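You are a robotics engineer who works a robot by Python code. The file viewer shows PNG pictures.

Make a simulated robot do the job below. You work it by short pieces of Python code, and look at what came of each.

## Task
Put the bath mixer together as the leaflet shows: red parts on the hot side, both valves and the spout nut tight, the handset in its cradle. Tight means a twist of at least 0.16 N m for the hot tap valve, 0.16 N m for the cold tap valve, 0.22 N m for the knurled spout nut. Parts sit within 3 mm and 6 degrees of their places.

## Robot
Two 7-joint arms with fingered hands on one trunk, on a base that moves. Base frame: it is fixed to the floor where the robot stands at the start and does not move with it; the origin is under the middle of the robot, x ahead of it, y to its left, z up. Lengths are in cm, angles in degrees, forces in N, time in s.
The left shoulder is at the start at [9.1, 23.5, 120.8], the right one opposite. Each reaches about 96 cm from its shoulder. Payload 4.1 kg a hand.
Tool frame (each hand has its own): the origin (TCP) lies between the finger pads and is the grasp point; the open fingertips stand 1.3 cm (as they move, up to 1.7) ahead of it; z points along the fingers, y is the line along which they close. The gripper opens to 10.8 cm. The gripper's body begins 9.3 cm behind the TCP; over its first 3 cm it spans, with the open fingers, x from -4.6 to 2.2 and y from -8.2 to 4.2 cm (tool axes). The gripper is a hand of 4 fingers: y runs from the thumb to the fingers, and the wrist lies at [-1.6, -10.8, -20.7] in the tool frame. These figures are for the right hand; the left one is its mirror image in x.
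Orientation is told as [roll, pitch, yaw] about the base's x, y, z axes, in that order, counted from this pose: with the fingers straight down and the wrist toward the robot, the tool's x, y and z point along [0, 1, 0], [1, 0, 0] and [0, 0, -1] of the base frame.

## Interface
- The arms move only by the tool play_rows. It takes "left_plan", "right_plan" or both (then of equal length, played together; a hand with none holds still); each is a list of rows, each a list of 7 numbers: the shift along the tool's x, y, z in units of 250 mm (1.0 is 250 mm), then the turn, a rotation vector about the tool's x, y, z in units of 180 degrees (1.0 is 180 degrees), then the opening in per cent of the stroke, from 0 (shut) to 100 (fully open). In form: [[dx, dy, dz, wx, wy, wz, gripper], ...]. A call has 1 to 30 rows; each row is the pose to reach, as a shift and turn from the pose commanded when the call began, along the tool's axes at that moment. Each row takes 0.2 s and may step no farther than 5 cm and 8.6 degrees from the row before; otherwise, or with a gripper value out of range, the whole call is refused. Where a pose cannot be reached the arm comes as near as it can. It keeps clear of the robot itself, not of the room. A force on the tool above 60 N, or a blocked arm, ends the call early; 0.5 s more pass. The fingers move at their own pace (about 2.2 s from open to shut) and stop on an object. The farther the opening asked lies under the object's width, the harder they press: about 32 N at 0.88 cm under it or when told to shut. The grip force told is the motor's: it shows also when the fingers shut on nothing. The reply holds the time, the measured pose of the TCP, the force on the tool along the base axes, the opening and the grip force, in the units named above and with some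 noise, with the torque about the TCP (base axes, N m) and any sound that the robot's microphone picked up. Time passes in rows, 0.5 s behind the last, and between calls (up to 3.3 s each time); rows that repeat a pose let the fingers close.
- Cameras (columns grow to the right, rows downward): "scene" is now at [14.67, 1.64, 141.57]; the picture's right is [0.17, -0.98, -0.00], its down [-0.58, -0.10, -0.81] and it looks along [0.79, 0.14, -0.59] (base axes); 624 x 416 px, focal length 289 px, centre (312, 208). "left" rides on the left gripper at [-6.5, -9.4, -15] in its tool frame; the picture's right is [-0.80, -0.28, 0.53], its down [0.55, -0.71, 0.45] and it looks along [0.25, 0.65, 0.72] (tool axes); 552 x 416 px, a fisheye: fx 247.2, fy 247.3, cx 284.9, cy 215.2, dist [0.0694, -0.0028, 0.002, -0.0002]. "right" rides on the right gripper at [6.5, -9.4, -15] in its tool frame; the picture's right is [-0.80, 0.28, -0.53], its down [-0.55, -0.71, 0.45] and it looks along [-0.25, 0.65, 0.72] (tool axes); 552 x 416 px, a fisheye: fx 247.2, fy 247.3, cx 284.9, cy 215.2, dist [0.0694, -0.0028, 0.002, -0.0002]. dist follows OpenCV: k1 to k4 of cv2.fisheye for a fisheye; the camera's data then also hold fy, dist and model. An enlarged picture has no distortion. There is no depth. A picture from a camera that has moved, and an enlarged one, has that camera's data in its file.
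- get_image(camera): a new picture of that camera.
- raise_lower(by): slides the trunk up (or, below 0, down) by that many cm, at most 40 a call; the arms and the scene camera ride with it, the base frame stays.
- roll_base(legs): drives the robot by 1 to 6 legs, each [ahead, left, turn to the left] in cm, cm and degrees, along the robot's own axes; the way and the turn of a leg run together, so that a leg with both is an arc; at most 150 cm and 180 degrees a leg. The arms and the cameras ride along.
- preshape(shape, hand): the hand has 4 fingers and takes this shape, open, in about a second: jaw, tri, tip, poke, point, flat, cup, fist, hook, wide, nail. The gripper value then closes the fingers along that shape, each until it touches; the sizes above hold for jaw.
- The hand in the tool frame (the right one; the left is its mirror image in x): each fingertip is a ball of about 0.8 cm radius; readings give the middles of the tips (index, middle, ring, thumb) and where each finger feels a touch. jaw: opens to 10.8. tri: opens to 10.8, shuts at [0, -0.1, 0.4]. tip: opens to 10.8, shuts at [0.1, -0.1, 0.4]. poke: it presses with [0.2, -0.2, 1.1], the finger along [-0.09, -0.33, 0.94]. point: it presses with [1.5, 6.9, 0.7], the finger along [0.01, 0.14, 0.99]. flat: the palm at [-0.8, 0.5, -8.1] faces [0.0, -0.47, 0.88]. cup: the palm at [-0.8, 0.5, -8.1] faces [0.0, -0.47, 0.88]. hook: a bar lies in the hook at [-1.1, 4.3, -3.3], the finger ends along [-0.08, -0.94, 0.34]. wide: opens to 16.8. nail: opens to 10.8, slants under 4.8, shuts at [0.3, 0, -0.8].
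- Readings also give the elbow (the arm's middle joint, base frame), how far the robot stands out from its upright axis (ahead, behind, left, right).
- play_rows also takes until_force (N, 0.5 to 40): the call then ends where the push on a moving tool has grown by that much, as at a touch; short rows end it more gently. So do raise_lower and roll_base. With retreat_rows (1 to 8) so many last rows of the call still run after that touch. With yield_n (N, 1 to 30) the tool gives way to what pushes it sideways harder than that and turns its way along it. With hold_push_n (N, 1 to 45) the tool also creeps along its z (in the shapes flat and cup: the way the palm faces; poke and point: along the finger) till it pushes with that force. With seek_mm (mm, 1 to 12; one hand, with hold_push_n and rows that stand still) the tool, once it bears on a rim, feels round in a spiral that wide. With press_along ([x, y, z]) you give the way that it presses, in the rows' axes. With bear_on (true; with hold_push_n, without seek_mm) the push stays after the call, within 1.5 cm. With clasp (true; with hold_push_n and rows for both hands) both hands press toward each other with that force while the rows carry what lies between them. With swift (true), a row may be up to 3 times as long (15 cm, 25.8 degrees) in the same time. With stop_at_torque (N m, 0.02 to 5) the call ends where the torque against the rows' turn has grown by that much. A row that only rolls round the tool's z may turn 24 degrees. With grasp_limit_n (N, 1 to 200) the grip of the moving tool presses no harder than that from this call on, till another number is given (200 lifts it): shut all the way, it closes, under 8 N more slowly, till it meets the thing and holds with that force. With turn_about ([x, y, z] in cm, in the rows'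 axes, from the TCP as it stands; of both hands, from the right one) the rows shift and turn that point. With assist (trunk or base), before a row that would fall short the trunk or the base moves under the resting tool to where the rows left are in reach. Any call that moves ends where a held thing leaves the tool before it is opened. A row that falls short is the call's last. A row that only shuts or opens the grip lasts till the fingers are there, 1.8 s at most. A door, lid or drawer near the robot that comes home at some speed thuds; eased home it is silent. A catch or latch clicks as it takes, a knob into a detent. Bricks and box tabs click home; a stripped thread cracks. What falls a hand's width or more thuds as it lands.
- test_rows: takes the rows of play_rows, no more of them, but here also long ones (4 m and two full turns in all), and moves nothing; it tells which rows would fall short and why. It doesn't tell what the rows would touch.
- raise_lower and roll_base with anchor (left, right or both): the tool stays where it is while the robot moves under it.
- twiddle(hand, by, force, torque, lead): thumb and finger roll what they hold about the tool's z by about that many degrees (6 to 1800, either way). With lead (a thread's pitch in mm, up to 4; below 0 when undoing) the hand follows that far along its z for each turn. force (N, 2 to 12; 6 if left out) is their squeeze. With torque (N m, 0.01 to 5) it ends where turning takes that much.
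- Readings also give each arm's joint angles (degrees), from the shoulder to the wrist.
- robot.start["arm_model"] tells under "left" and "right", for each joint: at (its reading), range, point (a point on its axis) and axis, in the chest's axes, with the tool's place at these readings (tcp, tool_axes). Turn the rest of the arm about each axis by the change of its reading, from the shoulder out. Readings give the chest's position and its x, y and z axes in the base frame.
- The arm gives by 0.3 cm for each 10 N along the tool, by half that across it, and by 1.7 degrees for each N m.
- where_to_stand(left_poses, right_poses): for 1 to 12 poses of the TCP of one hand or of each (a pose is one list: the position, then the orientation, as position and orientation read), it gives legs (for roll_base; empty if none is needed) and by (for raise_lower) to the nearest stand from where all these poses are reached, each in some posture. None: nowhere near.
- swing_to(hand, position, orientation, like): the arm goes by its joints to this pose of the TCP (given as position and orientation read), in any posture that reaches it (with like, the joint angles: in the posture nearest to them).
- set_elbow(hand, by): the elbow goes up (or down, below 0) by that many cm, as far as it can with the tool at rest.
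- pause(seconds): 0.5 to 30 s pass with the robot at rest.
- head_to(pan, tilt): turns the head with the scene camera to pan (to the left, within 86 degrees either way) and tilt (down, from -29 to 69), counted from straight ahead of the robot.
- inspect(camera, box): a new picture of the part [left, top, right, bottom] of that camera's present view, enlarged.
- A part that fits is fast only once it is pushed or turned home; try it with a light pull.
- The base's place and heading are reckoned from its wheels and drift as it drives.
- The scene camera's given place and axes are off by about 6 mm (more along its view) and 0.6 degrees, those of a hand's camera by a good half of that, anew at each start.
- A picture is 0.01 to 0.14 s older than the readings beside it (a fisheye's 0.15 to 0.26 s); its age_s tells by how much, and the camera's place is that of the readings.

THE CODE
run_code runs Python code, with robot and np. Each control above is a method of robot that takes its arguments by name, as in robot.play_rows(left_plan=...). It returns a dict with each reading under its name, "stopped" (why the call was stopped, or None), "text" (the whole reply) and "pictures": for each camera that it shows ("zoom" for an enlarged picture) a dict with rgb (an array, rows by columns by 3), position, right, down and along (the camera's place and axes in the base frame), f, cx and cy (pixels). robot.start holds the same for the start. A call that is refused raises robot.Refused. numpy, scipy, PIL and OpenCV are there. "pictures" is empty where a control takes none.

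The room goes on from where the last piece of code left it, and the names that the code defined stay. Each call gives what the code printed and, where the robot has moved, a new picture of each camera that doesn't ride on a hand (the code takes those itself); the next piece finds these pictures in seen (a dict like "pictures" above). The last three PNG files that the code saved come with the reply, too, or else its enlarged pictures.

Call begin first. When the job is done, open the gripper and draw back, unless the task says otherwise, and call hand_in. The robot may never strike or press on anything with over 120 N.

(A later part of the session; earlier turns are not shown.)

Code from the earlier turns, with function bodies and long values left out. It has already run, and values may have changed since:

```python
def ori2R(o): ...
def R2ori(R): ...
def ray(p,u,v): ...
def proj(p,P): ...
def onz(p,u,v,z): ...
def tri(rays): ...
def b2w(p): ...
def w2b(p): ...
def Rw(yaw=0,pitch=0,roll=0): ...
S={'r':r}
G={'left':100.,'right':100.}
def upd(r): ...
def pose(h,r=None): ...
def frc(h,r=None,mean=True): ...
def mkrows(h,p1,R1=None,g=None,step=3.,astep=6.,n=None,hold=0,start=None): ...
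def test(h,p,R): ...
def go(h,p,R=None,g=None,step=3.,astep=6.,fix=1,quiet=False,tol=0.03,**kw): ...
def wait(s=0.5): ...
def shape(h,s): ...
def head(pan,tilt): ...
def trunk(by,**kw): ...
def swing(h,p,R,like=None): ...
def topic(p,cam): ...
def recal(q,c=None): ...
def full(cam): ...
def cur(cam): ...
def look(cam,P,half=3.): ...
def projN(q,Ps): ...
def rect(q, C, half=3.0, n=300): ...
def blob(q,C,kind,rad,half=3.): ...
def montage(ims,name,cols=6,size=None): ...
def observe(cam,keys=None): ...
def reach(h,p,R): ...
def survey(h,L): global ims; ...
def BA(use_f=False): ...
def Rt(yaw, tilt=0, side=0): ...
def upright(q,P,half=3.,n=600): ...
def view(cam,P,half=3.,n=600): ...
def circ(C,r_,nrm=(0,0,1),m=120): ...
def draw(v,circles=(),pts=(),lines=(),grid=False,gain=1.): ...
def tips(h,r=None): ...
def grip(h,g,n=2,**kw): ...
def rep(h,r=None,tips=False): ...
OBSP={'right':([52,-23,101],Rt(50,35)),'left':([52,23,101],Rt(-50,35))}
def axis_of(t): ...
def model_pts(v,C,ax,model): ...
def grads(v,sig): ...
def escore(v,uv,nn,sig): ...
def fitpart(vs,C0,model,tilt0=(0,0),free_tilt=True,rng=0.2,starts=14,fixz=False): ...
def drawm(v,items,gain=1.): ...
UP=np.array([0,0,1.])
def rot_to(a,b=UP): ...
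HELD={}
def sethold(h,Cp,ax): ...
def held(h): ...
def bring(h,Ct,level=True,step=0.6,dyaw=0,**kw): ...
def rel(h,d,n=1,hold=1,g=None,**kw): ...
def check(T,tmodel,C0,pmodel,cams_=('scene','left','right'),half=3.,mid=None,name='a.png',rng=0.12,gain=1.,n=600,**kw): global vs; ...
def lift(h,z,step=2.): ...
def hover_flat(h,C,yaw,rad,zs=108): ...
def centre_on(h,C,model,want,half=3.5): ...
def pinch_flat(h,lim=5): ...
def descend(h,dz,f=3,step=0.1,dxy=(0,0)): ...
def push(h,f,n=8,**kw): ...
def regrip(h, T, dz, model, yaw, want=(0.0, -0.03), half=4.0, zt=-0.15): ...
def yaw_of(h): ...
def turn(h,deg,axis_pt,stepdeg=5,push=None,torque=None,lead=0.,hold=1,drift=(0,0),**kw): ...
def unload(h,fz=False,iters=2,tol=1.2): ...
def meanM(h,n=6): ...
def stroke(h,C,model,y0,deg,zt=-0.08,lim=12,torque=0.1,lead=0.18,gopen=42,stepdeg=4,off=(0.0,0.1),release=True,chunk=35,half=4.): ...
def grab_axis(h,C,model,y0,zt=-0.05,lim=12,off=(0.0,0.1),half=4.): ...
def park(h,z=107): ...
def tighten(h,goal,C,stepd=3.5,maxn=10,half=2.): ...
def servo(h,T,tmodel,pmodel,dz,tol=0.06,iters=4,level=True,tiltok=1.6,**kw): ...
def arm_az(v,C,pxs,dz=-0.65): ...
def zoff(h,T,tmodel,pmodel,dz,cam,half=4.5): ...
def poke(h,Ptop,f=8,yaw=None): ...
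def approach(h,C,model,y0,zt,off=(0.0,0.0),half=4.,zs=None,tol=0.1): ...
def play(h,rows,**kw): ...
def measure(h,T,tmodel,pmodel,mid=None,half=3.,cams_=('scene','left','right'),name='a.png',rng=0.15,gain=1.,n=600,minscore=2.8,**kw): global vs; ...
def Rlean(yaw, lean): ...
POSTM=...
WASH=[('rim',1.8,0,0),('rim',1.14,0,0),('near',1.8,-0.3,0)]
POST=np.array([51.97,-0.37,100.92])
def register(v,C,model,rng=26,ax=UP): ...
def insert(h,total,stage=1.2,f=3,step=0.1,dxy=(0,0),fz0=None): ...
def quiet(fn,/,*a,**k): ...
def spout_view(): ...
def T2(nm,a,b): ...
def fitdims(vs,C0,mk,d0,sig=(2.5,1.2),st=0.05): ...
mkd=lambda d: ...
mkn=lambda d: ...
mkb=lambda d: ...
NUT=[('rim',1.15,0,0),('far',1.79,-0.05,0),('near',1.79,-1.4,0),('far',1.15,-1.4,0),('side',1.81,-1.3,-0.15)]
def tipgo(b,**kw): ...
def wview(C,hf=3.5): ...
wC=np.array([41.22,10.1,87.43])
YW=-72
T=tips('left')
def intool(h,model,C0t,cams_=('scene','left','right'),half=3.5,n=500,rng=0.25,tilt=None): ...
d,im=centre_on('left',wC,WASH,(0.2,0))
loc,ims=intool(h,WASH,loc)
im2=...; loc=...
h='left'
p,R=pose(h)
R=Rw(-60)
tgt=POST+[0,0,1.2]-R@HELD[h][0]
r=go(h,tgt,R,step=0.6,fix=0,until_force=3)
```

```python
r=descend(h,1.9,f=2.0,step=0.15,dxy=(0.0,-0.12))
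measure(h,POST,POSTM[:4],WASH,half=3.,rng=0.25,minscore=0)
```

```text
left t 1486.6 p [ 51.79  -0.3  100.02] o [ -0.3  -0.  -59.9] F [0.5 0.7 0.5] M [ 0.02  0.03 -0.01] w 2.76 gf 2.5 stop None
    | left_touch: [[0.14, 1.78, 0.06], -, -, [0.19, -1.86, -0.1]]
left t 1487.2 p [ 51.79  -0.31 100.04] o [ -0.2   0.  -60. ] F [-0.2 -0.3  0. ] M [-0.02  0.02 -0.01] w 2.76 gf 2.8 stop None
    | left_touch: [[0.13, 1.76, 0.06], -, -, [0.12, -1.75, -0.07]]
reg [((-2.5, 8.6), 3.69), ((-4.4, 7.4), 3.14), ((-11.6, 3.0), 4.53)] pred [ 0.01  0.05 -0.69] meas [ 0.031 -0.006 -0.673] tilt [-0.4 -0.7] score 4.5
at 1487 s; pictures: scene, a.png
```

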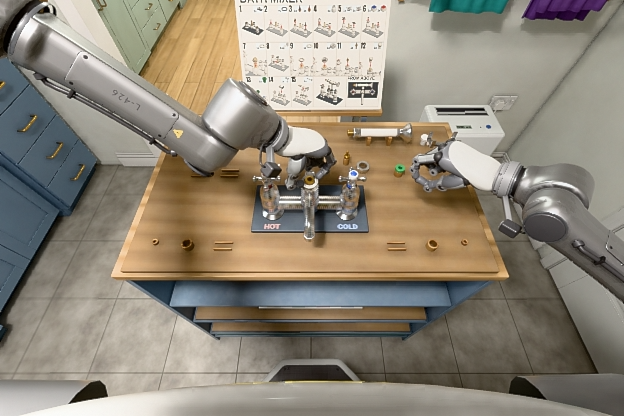

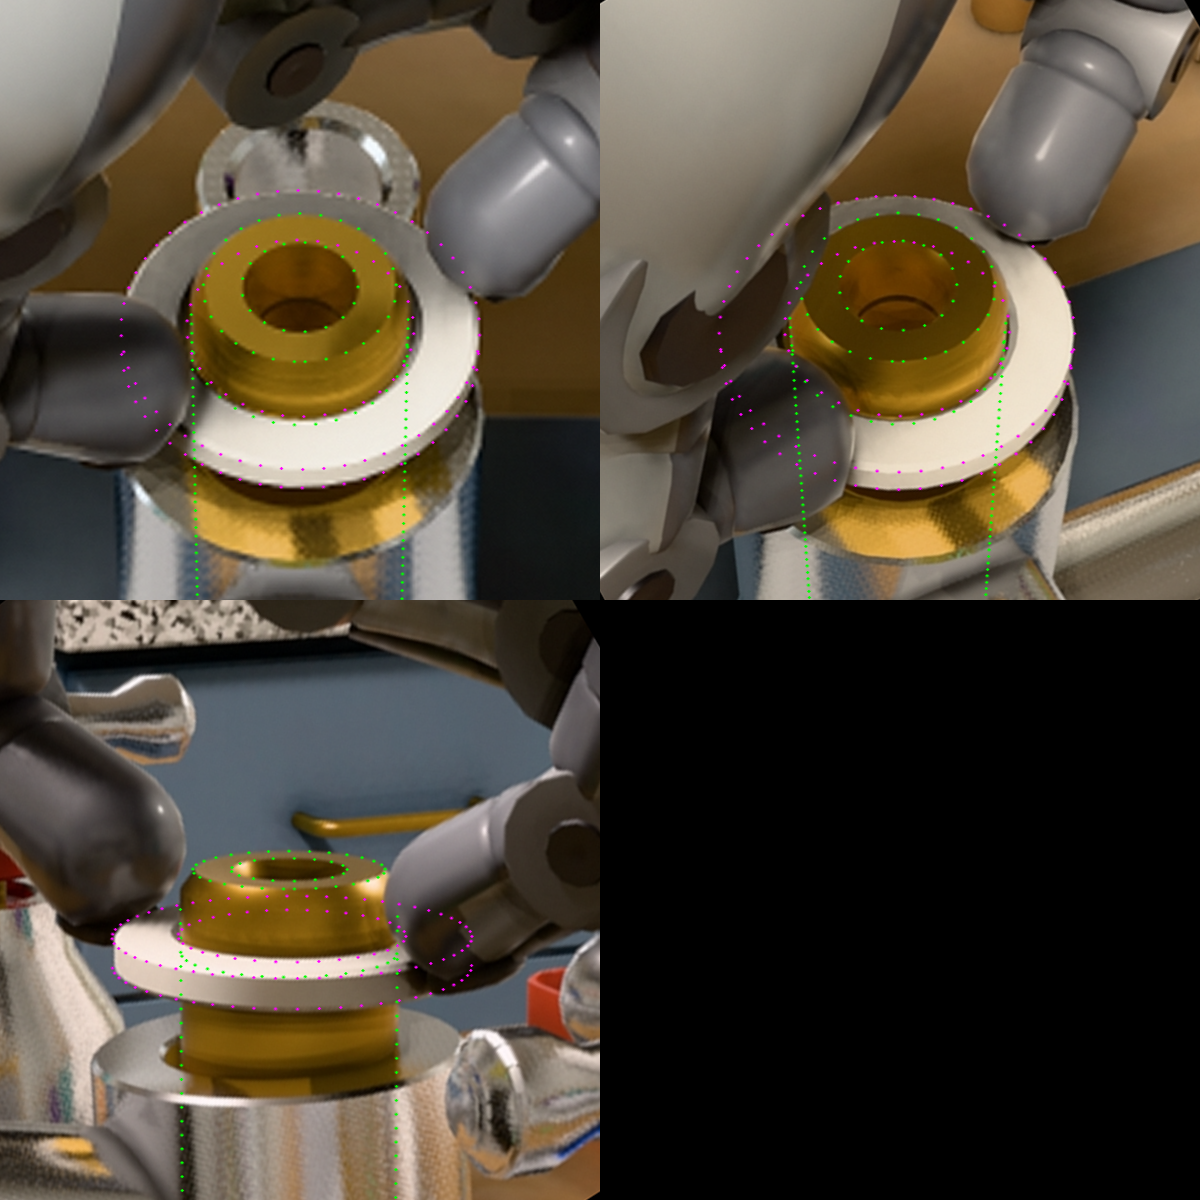

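```python
r=descend(h,0.95,f=1.8,step=0.1)
grip(h,40,n=4); wait(.5)
r=rel(h,[0,0,3],n=6,until_force=3); lift(h,108)
vs=[view(c,POST+[0,0,-1],3.2,500) for c in('scene','left','right')]
for v in vs: register(v,POST,POSTM[:4])
C1,a1,f=fitpart(vs,POST+[0,0,-1.63],WASH); print(C1-POST,np.degrees(a1[:2]),f)
montage([drawm(v,[(POST,UP,POSTM[:2]),(C1,a1,WASH)]) for v in vs],'a.png',cols=3)
```

```text
left t 1489.4 p [51.77 -0.42 99.41] o [ -0.2  -0.1 -60. ] F [-0.5  0.9  0.9] M [-0.02 -0.02  0.  ] w 2.6 gf 2.5 stop stopped in row 8 (left hand): the force on the tool changed by as much as was asked; the commanded pose now lies on the row's line, as far along as the tool got
    | left_touch: [[0.08, 1.78, 0.1], -, -, [0.14, -1.72, -0.13]]
    | stopped in row 8 (left hand): the force on the tool changed by as much as was asked; the commanded pose now lies on the row's line, as far along as the tool got
left t 1490.0 p [51.77 -0.42 99.41] o [ -0.2   0.  -60. ] F [-0.5  0.1  0. ] M [0.02 0.01 0.02] w 2.6 gf 2.4 stop None
    | left_touch: [[0.07, 1.77, 0.1], -, -, [0.22, -1.73, -0.15]]
[ 0.016 -0.046 -1.456] [-3.028 -0.212] 5.845908248692459
at 1495 s; pictures: scene, a.png
```

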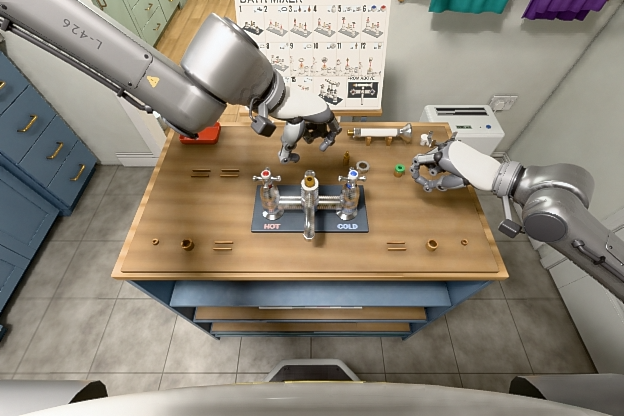

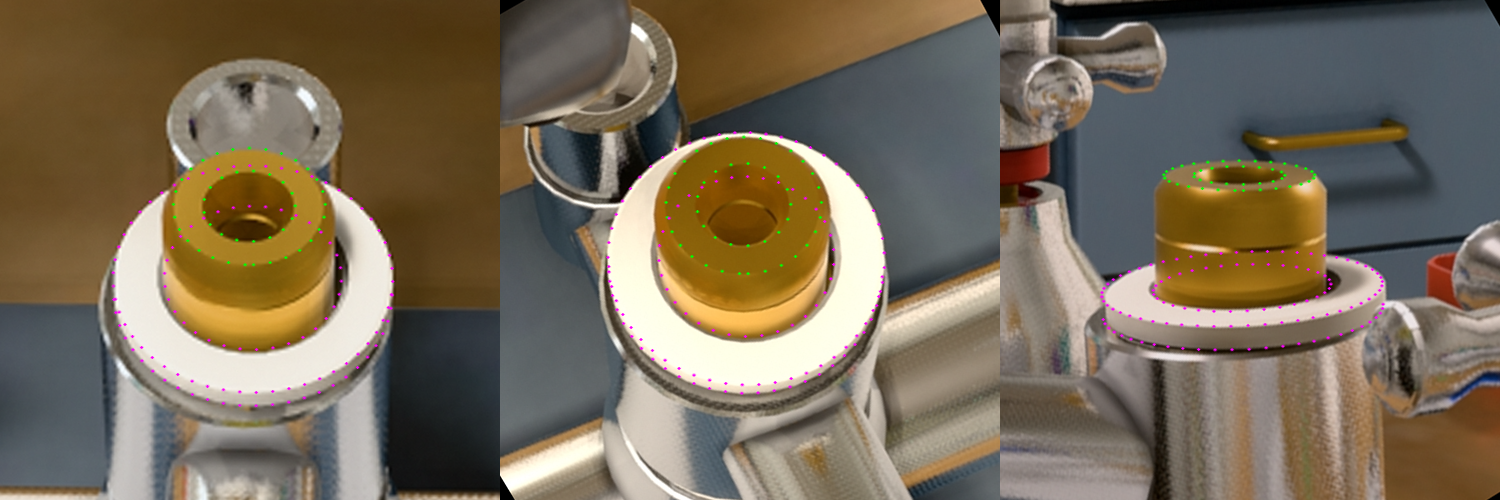

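```python
go('left',[54,23,116],Rt(-55,20),fix=0,quiet=True); rep('left',tips=True); print(S['r']['left_elbow'])
go('right',[58,-22,118],Rw(70),fix=0,quiet=True); rep('right',tips=True); print(S['r']['right_elbow'])
```

```text
left t 1497.5 p [ 54.06  23.01 115.98] o [  0.2 -20.  -55.4] F [ 0.3 -0.2 -0.4] M [ 0.    0.02 -0.05] w 4.21 gf 0.0 stop None
    tips [[-0.03, 2.93, -0.65], [0.9, -0.43, -5.11], [2.71, -0.74, -6.0], [0.12, -3.04, -0.87]] q [119.7, 92.6, -141.6, 128.2, 16.0, 8.8, 72.4]
[34.83, 57.77, 145.64]
right t 1499.9 p [ 57.93 -22.07 118.17] o [-0.1  0.  69.8] F [0.4 0.  0.8] M [-0.02 -0.03  0.03] w 0.01 gf 4.7 stop None
    tips [[0.29, 0.58, -0.63], [-0.89, -0.24, -6.13], [-2.72, -0.48, -6.95], [0.33, -0.63, -0.9]] q [55.4, 66.5, -28.0, 118.1, 100.6, -78.2, -9.1]
[64.29, -49.55, 125.69]
at 1500 s; pictures: scene
```

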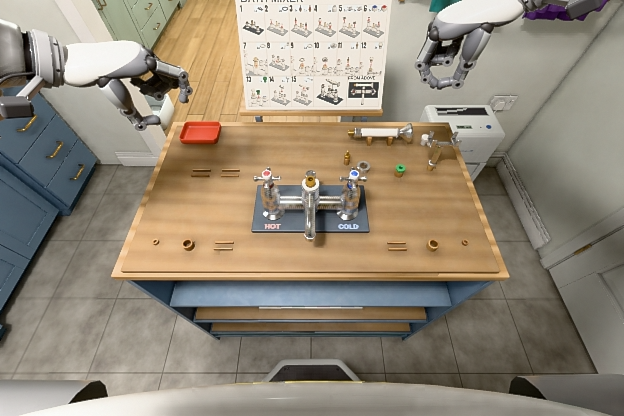

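```python
upd(robot.set_elbow(hand='left',by=-25)); rep('left',tips=True); print(S['r']['left_elbow'])
upd(robot.raise_lower(by=-10)); wait(.5); rep('left',tips=True); rep('right',tips=True)
print(test('left',*OBSP['left']).split('\n')[0])
shape('right','tri'); grip('right',50,n=6); rep('right',tips=True)
for y in (128,140,150):
    print(y,test('right',[67,-15,107],Rw(y)).split('\n')[0]); print(y,test('right',[67,-15,88.4],Rw(y)).split('\n')[0])
```

```text
left t 1502.4 p [ 54.02  23.02 115.98] o [  0.3 -20.  -55.4] F [-0.5 -0.  -0.5] M [-0.01 -0.01  0.01] w 4.21 gf 0.0 stop None
    | left hand out of reach, approached as far as the arm can: row 1
    tips [[-0.03, 2.93, -0.65], [0.9, -0.43, -5.11], [2.71, -0.74, -6.0], [0.12, -3.04, -0.87]] q [47.9, 90.1, -48.3, 114.7, -57.8, 32.6, 144.9]
[34.37, 61.39, 131.58]
left t 1504.8 p [ 54.17  22.94 106.14] o [  0.3 -20.  -55.4] F [ 0.3  0.2 -0. ] M [0.02 0.02 0.01] w 4.21 gf 0.1 stop None
    tips [[-0.03, 2.93, -0.65], [0.9, -0.43, -5.11], [2.71, -0.74, -6.0], [0.12, -3.04, -0.87]] q [48.2, 90.1, -48.7, 114.7, -57.6, 32.5, 144.7]
right t 1504.8 p [ 57.84 -22.13 108.23] o [-0.1 -0.1 69.8] F [-0.1  0.1  0.1] M [ 0.    0.   -0.01] w 0.01 gf 5.2 stop None
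    tips [[0.29, 0.58, -0.63], [-0.89, -0.24, -6.13], [-2.72, -0.48, -6.95], [0.33, -0.63, -0.9]] q [56.2, 66.8, -28.0, 117.8, 101.3, -78.5, -8.9]
every row is in reach
right t 1508.6 p [ 57.85 -22.14 108.21] o [-0.1 -0.1 69.8] F [-0.1 -0.1 -0. ] M [ 0.02 -0.    0.  ] w 5.3 gf 0.1 stop None
    tips [[0.95, 3.35, 0.44], [-0.91, 3.39, 0.44], [-2.68, -0.67, -6.0], [-0.29, -3.52, 0.29]] q [56.2, 66.8, -28.0, 117.8, 101.3, -78.5, -8.9]
128 every row is in reach
128 every row is in reach
140 every row is in reach
140 every row is in reach
150 every row is in reach
150 every row is in reach
at 1509 s; pictures: scene
```

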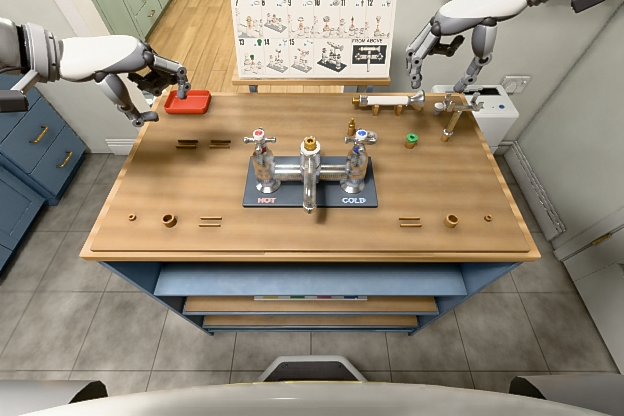

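```python
go('left',[56,30,120],OBSP['left'][1],fix=0,quiet=True)
try:
    swing('left',[56,30,120],OBSP['left'][1],like=[20,75,-10,130,75,-45,2])
except robot.Refused as e: print('refused',e)
rep('left',tips=True); print(S['r']['left_elbow'])
go('left',[52,23,107],OBSP['left'][1],fix=0,quiet=True); go('left',*OBSP['left'],fix=0,quiet=True); rep('left',tips=True)
NUTC=np.array([66.96,-15.02,88.47])
go('right',[66.9,-15,108],Rw(148),fix=0,quiet=True); rep('right',tips=True); print(S['r']['right_elbow'])
go('right',[66.9,-15,94],Rw(148),step=2,fix=1,tol=.15,until_force=4); wait(.5)
d,im=centre_on('right',NUTC,NUT,(0.0,0.1),half=4)
montage([im,view('right',NUTC+[0,0,4],9)['rgb'],view('scene',NUTC+[0,0,4],9)['rgb']],'a.png',cols=3)
```

```text
left t 1514.3 p [ 55.99  29.95 119.85] o [ -0.  -35.1 -49.9] F [ 0.1 -0.8  0.3] M [0.   0.03 0.02] w 4.24 gf 0.0 stop None
    tips [[-0.03, 2.93, -0.65], [0.9, -0.43, -5.11], [2.71, -0.74, -6.0], [0.12, -3.04, -0.87]] q [20.0, 92.7, 5.7, 124.7, 118.2, -36.3, -10.6]
[27.86, 61.81, 120.69]
left t 1517.6 p [ 51.65  22.92 100.66] o [ -0.1 -35.1 -50.4] F [1.2 1.3 0.2] M [ 0.    0.   -0.03] w 4.24 gf 0.0 stop None
    tips [[-0.03, 2.93, -0.65], [0.9, -0.43, -5.11], [2.71, -0.74, -6.0], [0.12, -3.04, -0.87]] q [6.7, 80.3, -17.1, 140.7, 62.9, -19.1, 13.5]
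right t 1520.9 p [ 66.81 -14.98 108.07] o [  0.1  -0.1 148.1] F [-0.5 -1.2  0.1] M [ 0.    0.03 -0.01] w 5.3 gf 0.0 stop None
    tips [[0.95, 3.35, 0.44], [-0.91, 3.39, 0.44], [-2.68, -0.67, -6.0], [-0.29, -3.52, 0.29]] q [88.9, 38.8, -58.1, 60.7, 125.5, -113.6, -94.6]
[74.39, -27.55, 123.93]
right t 1527.4 p [ 66.92 -14.99  93.97] o [  0.2   0.1 147.9] F [-1.1  0.6  0.4] M [ 0.    0.03 -0.03] w 5.3 gf 0.0 stop None
in tool [-0.05  0.27  5.49] score 4.98 world [ 66.69 -14.81  88.47]
at 1528 s; pictures: scene, a.png
```

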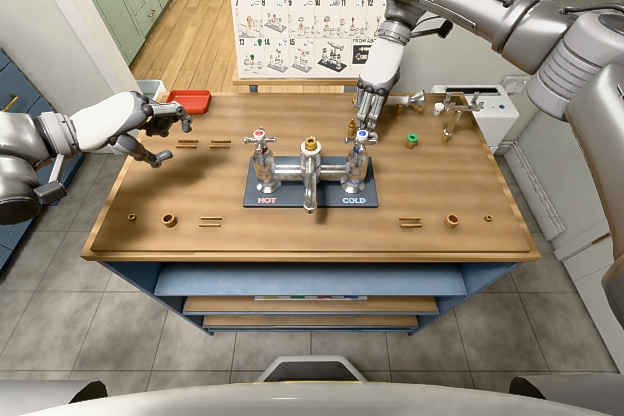

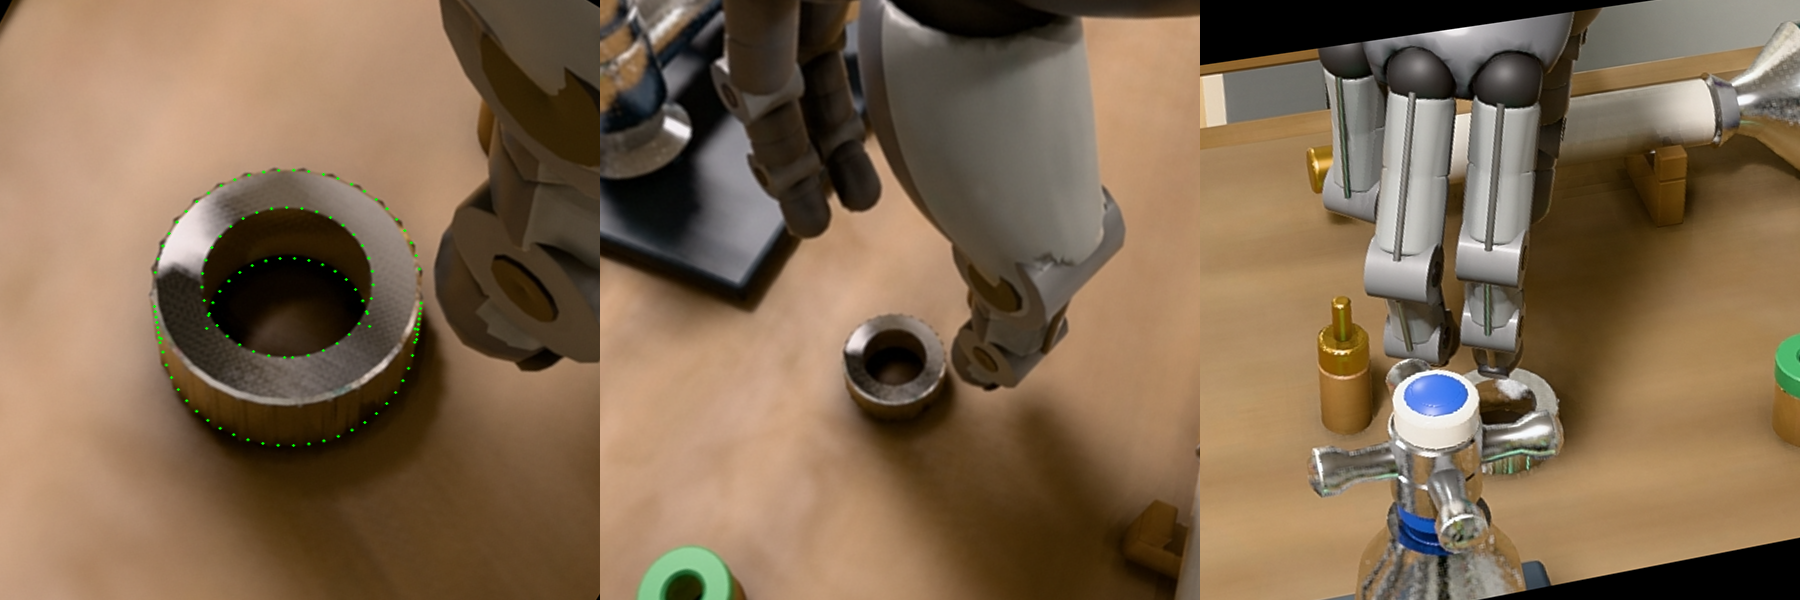

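```python
h='right'
r=rel(h,[d[0]*.6,d[1]*.6,-4.2],n=8,until_force=2.5); wait(.5); rep(h,r)
assert not r.get('stopped')
d,im=centre_on(h,NUTC,NUT,(0.0,0.1),half=4)
r=descend(h,pose(h)[0][2]-88.42,f=2,step=0.15,dxy=d[:2]*0.6)
for i in range(3):
    d,im=centre_on(h,NUTC,NUT,(0.0,0.1),half=4)
    if np.linalg.norm(d)<0.12: break
    rel(h,d*0.55); wait(.5)
rep(h,tips=True)
montage([im,view('right',NUTC+[0,0,3],7)['rgb'],view('scene',NUTC+[0,0,3],7)['rgb']],'a.png',cols=3)
```

```text
right t 1530.3 p [ 66.76 -14.91  89.86] o [  0.2   0.1 147.9] F [ 0.3 -0.9  0.7] M [-0.01  0.01 -0.02] w 5.3 gf 0.1 stop None
in tool [-0.05 -0.04  1.4 ] score 5.17 world [ 66.81 -14.9   88.47]
right t 1533.6 p [ 66.8  -14.92  88.5 ] o [  0.2  -0.1 148. ] F [ 0.6 -0.2  0.3] M [ 0.03 -0.02 -0.03] w 5.3 gf 0.0 stop stopped in row 9 (right hand): the force on the tool changed by as much as was asked; the commanded pose now lies on the row's line, as far along as the tool got
    | stopped in row 9 (right hand): the force on the tool changed by as much as was asked; the commanded pose now lies on the row's line, as far along as the tool got
right t 1534.2 p [ 66.8  -14.93  88.5 ] o [  0.2  -0.1 148. ] F [0.  0.  0.1] M [ 0.04 -0.02 -0.01] w 5.3 gf 0.1 stop None
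in tool [0.1  0.1  0.03] score 4.86 world [ 66.66 -14.97  88.47]
right t 1534.2 p [ 66.8  -14.93  88.5 ] o [  0.2  -0.1 148. ] F [0.  0.  0.1] M [ 0.04 -0.02 -0.01] w 5.3 gf 0.1 stop None
    tips [[0.95, 3.35, 0.44], [-0.91, 3.39, 0.44], [-2.68, -0.67, -6.0], [-0.29, -3.52, 0.29]] q [76.0, 34.4, -66.0, 60.9, 117.1, -100.0, -105.1]
at 1534 s; pictures: scene, a.png
```

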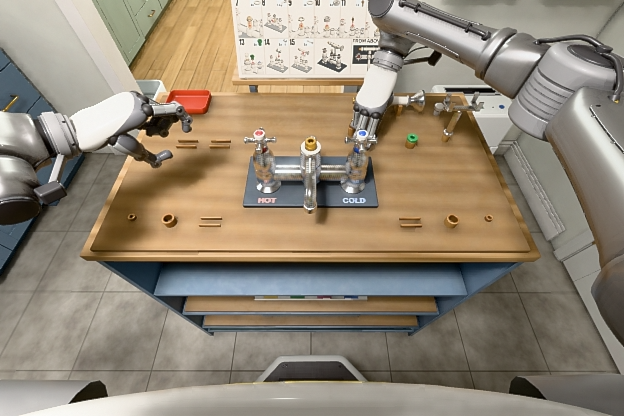

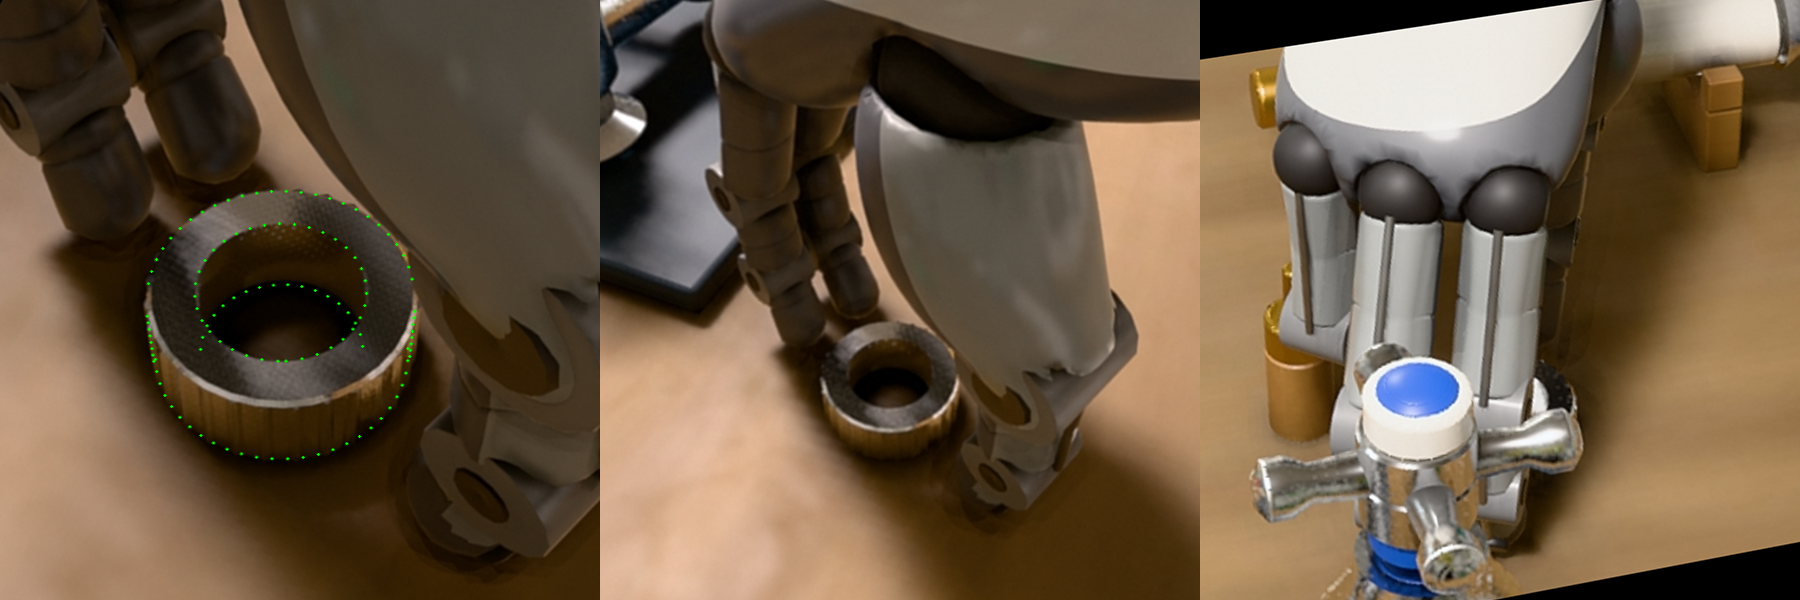

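```python
grip(h,0,n=9,grasp_limit_n=6); rep(h); grip(h,0,n=4,grasp_limit_n=11); rep(h)
rel(h,[0,0,1.0],n=3); wait(2); rep(h)
loc,ims=intool(h,NUT,[0,0.1,0],cams_=('right',),half=4)
r=rel(h,[0,0,4.0],n=5); wait(2); rep(h)
p,R=pose(h); C0=p+R@np.array([0,0.1,0.]); vs=[view(c,C0,4,500) for c in('scene','right')]
montage(ims+[drawm(v,[(C0,UP,NUT)]) for v in vs],'a.png',cols=3)
```

```text
right t 1537.7 p [ 66.79 -14.93  88.51] o [  0.2  -0.1 148. ] F [0.  0.1 0.2] M [-0.03  0.    0.03] w 2.73 gf 6.2 stop None
    | right_touch: [[0.77, 1.5, 0.45], [-0.72, 1.36, 0.47], -, [-0.04, -1.88, 0.31]]
right t 1539.0 p [ 66.79 -14.93  88.5 ] o [  0.2  -0.1 148. ] F [0.1 0.2 0.4] M [-0.01 -0.01 -0.01] w 2.69 gf 10.9 stop None
    | right_touch: [[0.8, 1.51, 0.49], [-0.67, 1.4, 0.39], -, [-0.09, -1.9, 0.3]]
right t 1542.3 p [ 66.91 -14.98  89.39] o [  0.2  -0.1 148. ] F [ 0.   0.  -0.4] M [-0.02 -0.02  0.01] w 2.62 gf 10.6 stop None
    | right_touch: [[0.8, 1.55, 0.41], [-0.63, 1.38, 0.4], -, [-0.1, -1.83, 0.31]]
t 1542.3 in tool [-0.08 -0.09 -0.05] tilt [ 1.2 -0.3] score 4.59 w 
right t 1546.0 p [ 66.89 -15.    93.45] o [  0.2  -0.1 148. ] F [-0.1 -0.  -0.4] M [-0.01 -0.01  0.01] w 2.61 gf 10.4 stop None
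    | right_touch: [[0.83, 1.49, 0.51], [-0.58, 1.35, 0.55], -, [-0.11, -1.83, 0.28]]
at 1546 s; pictures: scene, a.png
```

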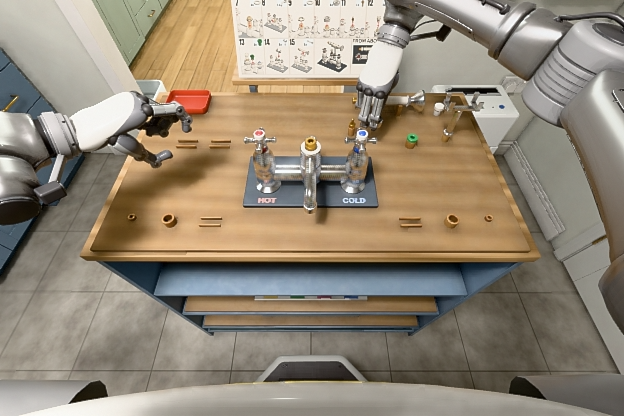

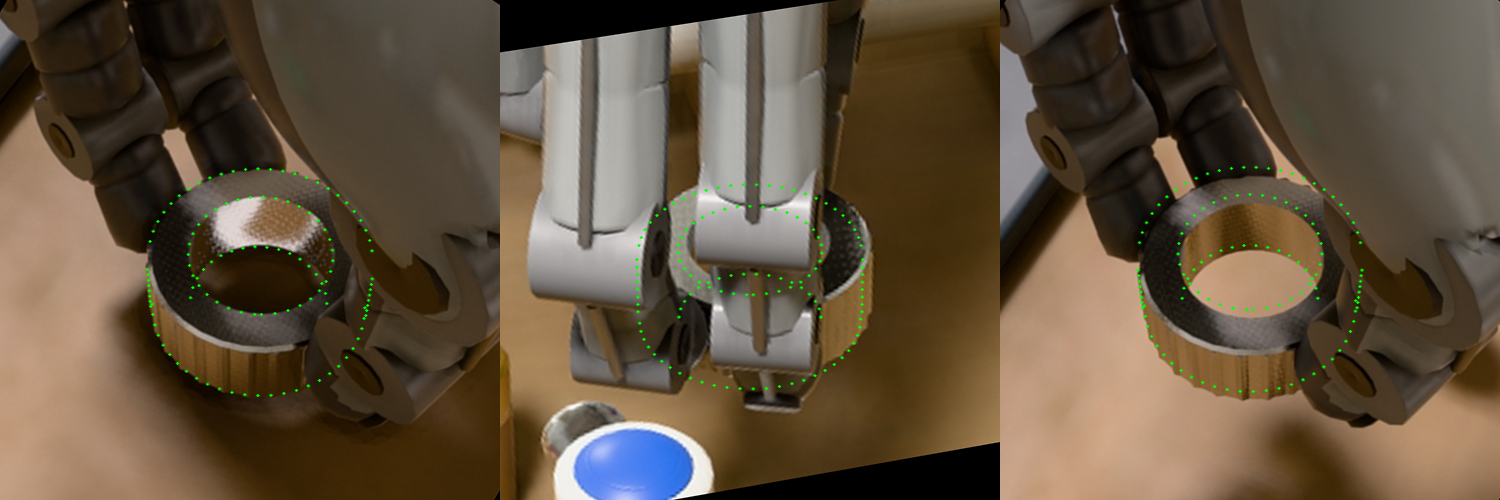

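```python
HELD[h]=(np.array([0.0,-0.1,0.0]),np.array([0,0,-1.]))
lift(h,107.5)
R=Rw(100); tgt=POST+[0,0,2.1]-R@HELD[h][0]
r=go(h,[tgt[0],tgt[1],107.5],R,step=2,fix=0,quiet=True); assert not r.get('stopped')
r=go(h,tgt,R,step=0.8,fix=1,tol=.1,until_force=3); assert not r.get('stopped'); wait(.5); rep(h,tips=True)
POSTT=[('rim',0.58,0,0),('rim',0.96,0,0),('side',1.085,-1.3,-0.3),('near',1.08,-0.8,0),('near',1.8,-1.8,0)]
measure(h,POST,POSTT,NUT,half=3.4,rng=0.2,minscore=0)
```

```text
right t 1553.8 p [ 51.97  -0.36 103.1 ] o [ 0.1  0.4 99.8] F [-0.3  0.2 -1.6] M [-0.02  0.02  0.01] w 2.64 gf 11.4 stop None
    | right_touch: [[0.85, 1.5, 0.47], [-0.66, 1.39, 0.45], -, [-0.07, -1.92, 0.3]]
right t 1554.3 p [ 51.97  -0.34 103.11] o [ 0.1  0.4 99.7] F [ 0.2 -0.5 -0.6] M [ 0.02 -0.01 -0.01] w 2.64 gf 11.1 stop None
    | right_touch: [[0.8, 1.46, 0.53], [-0.65, 1.38, 0.37], -, [-0.06, -1.91, 0.35]]
    tips [[0.99, 2.02, 0.49], [-0.99, 1.93, 0.4], [-2.71, -0.46, -7.12], [-0.3, -2.39, 0.37]] q [93.9, 53.9, -78.3, 118.5, 114.6, -49.0, -22.2]
reg [((1.5, 4.9), 3.92), ((-1.8, 4.8), 4.93), ((1.2, 1.5), 3.51)] pred [ 0.01 -0.07  2.19] meas [ 0.001 -0.152  2.223] tilt [-0.3  2. ] score 3.46
at 1554 s; pictures: scene, a.png
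```

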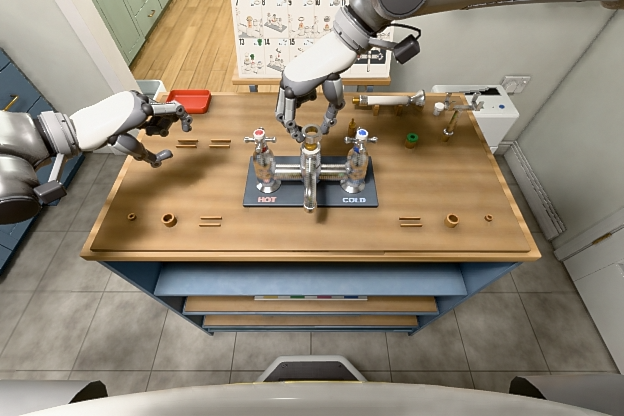

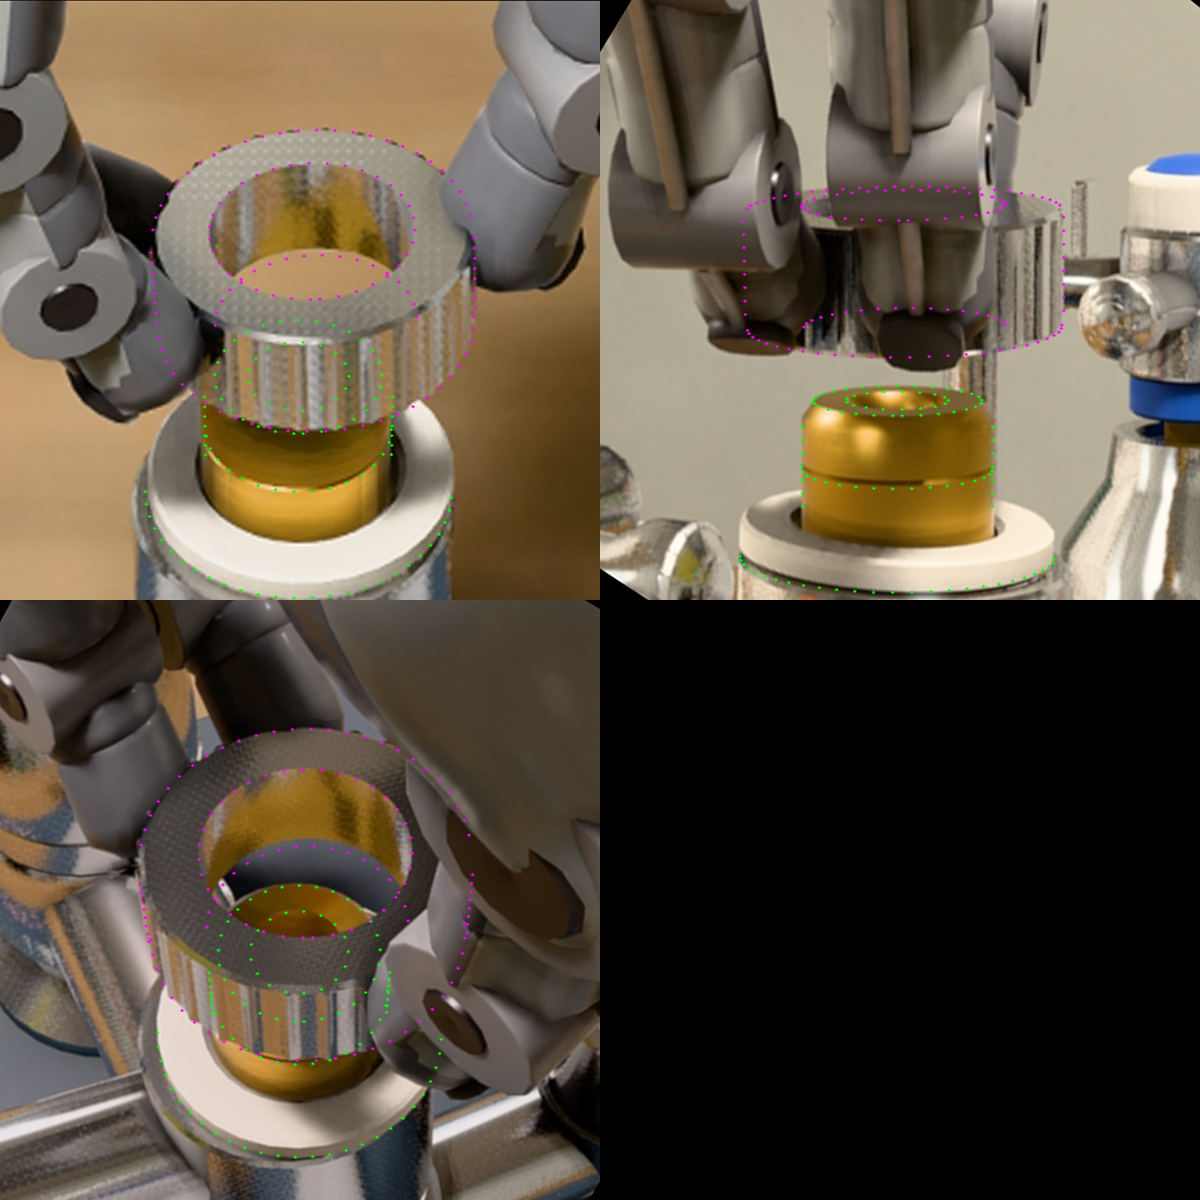

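```python
NUT=[('rim',1.15,0,0),('far',1.77,-0.03,0),('near',1.72,0,0),('near',1.79,-1.38,0),('far',1.15,-1.29,0),('side',1.81,-1.3,-0.15)]
measure(h,POST,POSTT,NUT,half=3.2,rng=0.15)
ok=servo(h,POST,POSTT,NUT,1.75,tol=0.06,tiltok=1.3,half=3.2); print(ok); rep(h)
```

```text
reg [((1.5, 3.4), 3.59), ((-2.4, 3.8), 4.07), ((0.8, 1.6), 3.54)] pred [ 0.   -0.15  2.22] meas [-0.003 -0.14   2.197] tilt [-0.7  1.9] score 3.59
reg [((1.8, 5.8), 3.67), ((-2.8, 6.2), 4.55), ((-6.0, -5.9), 3.46)] pred [-0.01  0.08  1.61] meas [0.001 0.057 1.788] tilt [-0.1 -0.1] score 3.68
True
right t 1555.4 p [ 51.96  -0.12 102.53] o [ 0.2 -1.8 99.8] F [ 0.  -0.3 -0.3] M [-0.   -0.02 -0.01] w 2.67 gf 11.1 stop None
    | right_touch: [[0.8, 1.52, 0.53], [-0.69, 1.41, 0.38], -, [-0.18, -1.9, 0.25]]
at 1555 s; pictures: scene, a.png
```

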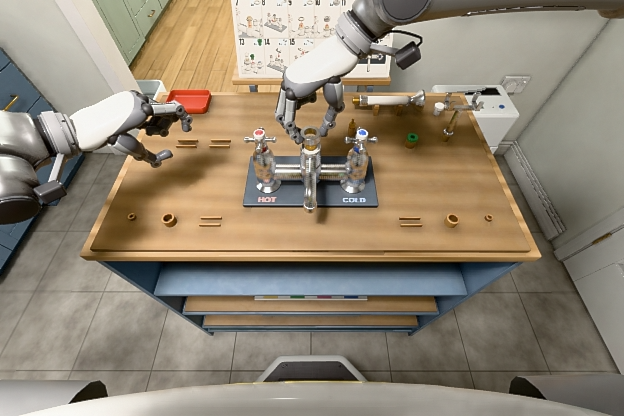

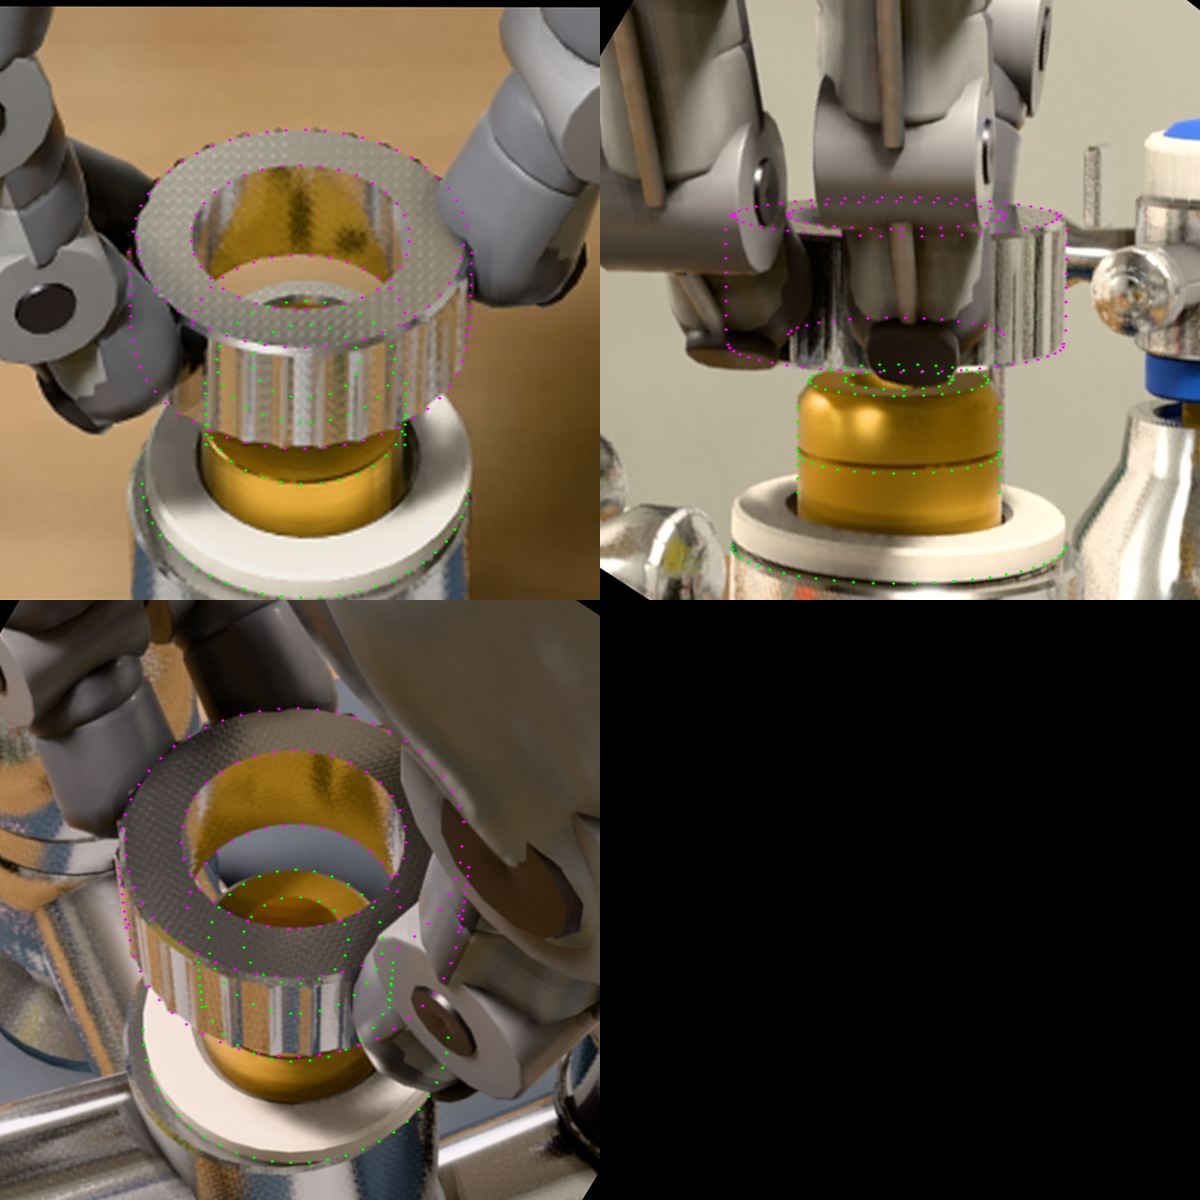

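```python
insert(h,1.9,stage=1.0,f=2.5,step=0.1,dxy=(0,-0.03))
POSTL=[('near',1.8,-1.8,0),('side',1.9,-5.0,-2.3),('near',1.88,-5.55,0)]
def nutview(name='a.png',dz=None):
    Cp,ax=held(h); Cp=Cp if dz is None else POST+[0,0,dz]
    vs=[v for v in (view(c,POST+[0,0,-0.8],3.2,500) for c in('scene','left','right')) if v is not None]
    C1,a1,f=fitpart(vs,Cp,NUT,rng=0.15); print('nut',(C1-POST).round(2),np.degrees(a1[:2]).round(1),round(f,2))
    ims=[drawm(v,[(POST,UP,POSTT[:2]),(C1,a1,NUT)]) for v in vs]; montage(ims,name,cols=3); return C1
nutview()
```

```text
down 1.01 F [-0.5  0.3 -0.1]  []
down 1.43 F [-1.6  1.  -0.8] stop []
down 1.45 F [-0.7  0.2  0.2] stop []
right t 1565.1 p [ 51.98  -0.22 101.08] o [ 0.3 -1.6 99.8] F [-0.7  0.2  0.2] M [-0.11 -0.   -0.02] w 2.62 gf 11.5 stop None
    | right_touch: [[0.82, 1.5, 0.4], [-0.72, 1.41, 0.37], -, [-0.07, -1.76, 0.26]]
nut [-0.06  0.02  0.31] [ 0.5 -0.2] 3.49
at 1565 s; pictures: scene, a.png
```

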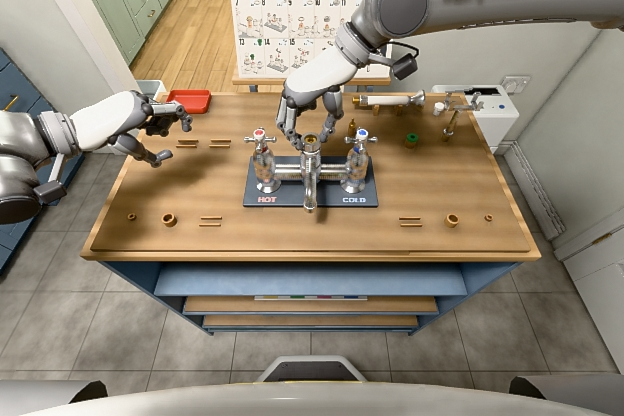

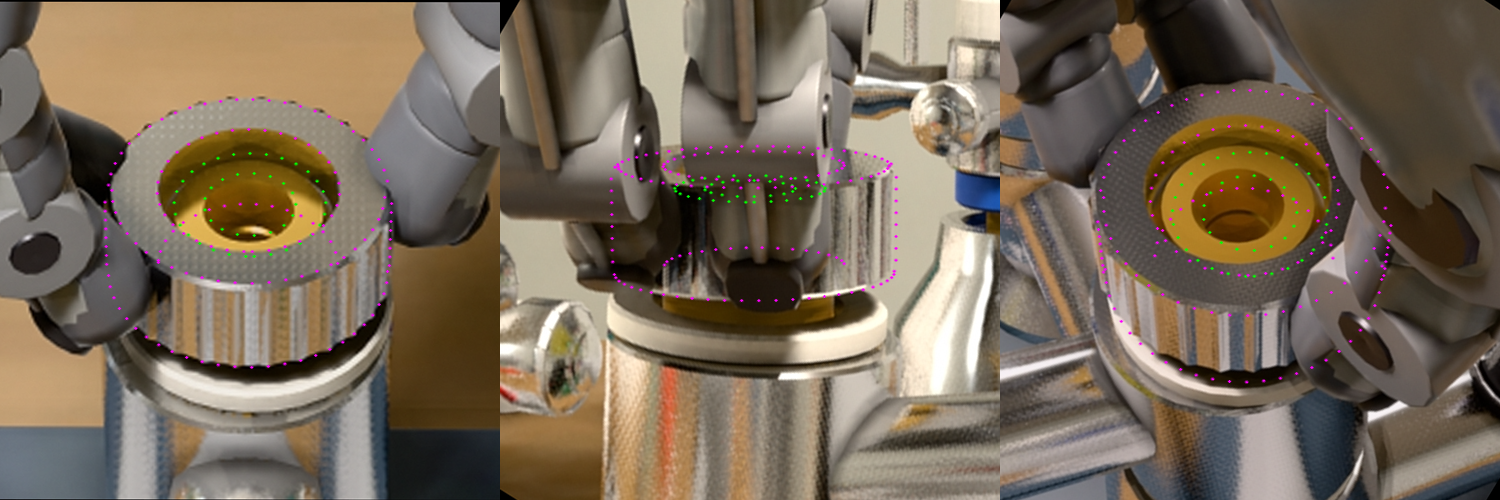

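```python
for k in range(3):
    p,R=pose(h); ax=p+R@np.array([0.05,-0.1,0])
    r=turn(h,28,ax,stepdeg=3.5,push=3,torque=0.12)
    if r.get('stopped'): break
    unload(h,iters=1,tol=1.5)
wait(.5); rep(h); nutview()
```

```text
right t 1567.4 p [ 52.07  -0.2  101.04] o [ 0.5 -1.8 71.9] F [-0.3  0.   3.2] M [-0.04  0.02  0.03] w 2.72 gf 10.6 stop None
    | right_touch: [[0.92, 1.53, 0.34], [-0.65, 1.37, 0.36], -, [-0.1, -1.79, 0.25]]
right t 1570.3 p [ 52.08  -0.33 101.27] o [ 0.3 -1.9 43.8] F [ 1.  -0.5  4.2] M [0.   0.01 0.  ] w 2.55 gf 11.2 stop None
    | right_touch: [[0.89, 1.49, 0.49], [-0.59, 1.4, 0.42], -, [-0.1, -1.89, 0.28]]
right t 1573.2 p [ 52.11  -0.45 101.18] o [ 0.5 -1.5 16.2] F [ 1.  -0.5  2.8] M [ 0.   -0.04  0.04] w 2.5 gf 11.5 stop None
    | right_touch: [[0.92, 1.46, 0.51], [-0.72, 1.4, 0.39], -, [-0.13, -1.91, 0.28]]
right t 1574.3 p [ 52.11  -0.45 101.18] o [ 0.4 -1.5 16.2] F [ 0.5 -0.4  2.8] M [-0.02 -0.03  0.07] w 2.5 gf 10.7 stop None
    | right_touch: [[0.88, 1.51, 0.5], [-0.69, 1.38, 0.38], -, [-0.02, -1.9, 0.28]]
nut [-0.12  0.03  0.27] [1.7 0.1] 3.73
at 1574 s; pictures: scene, a.png
```

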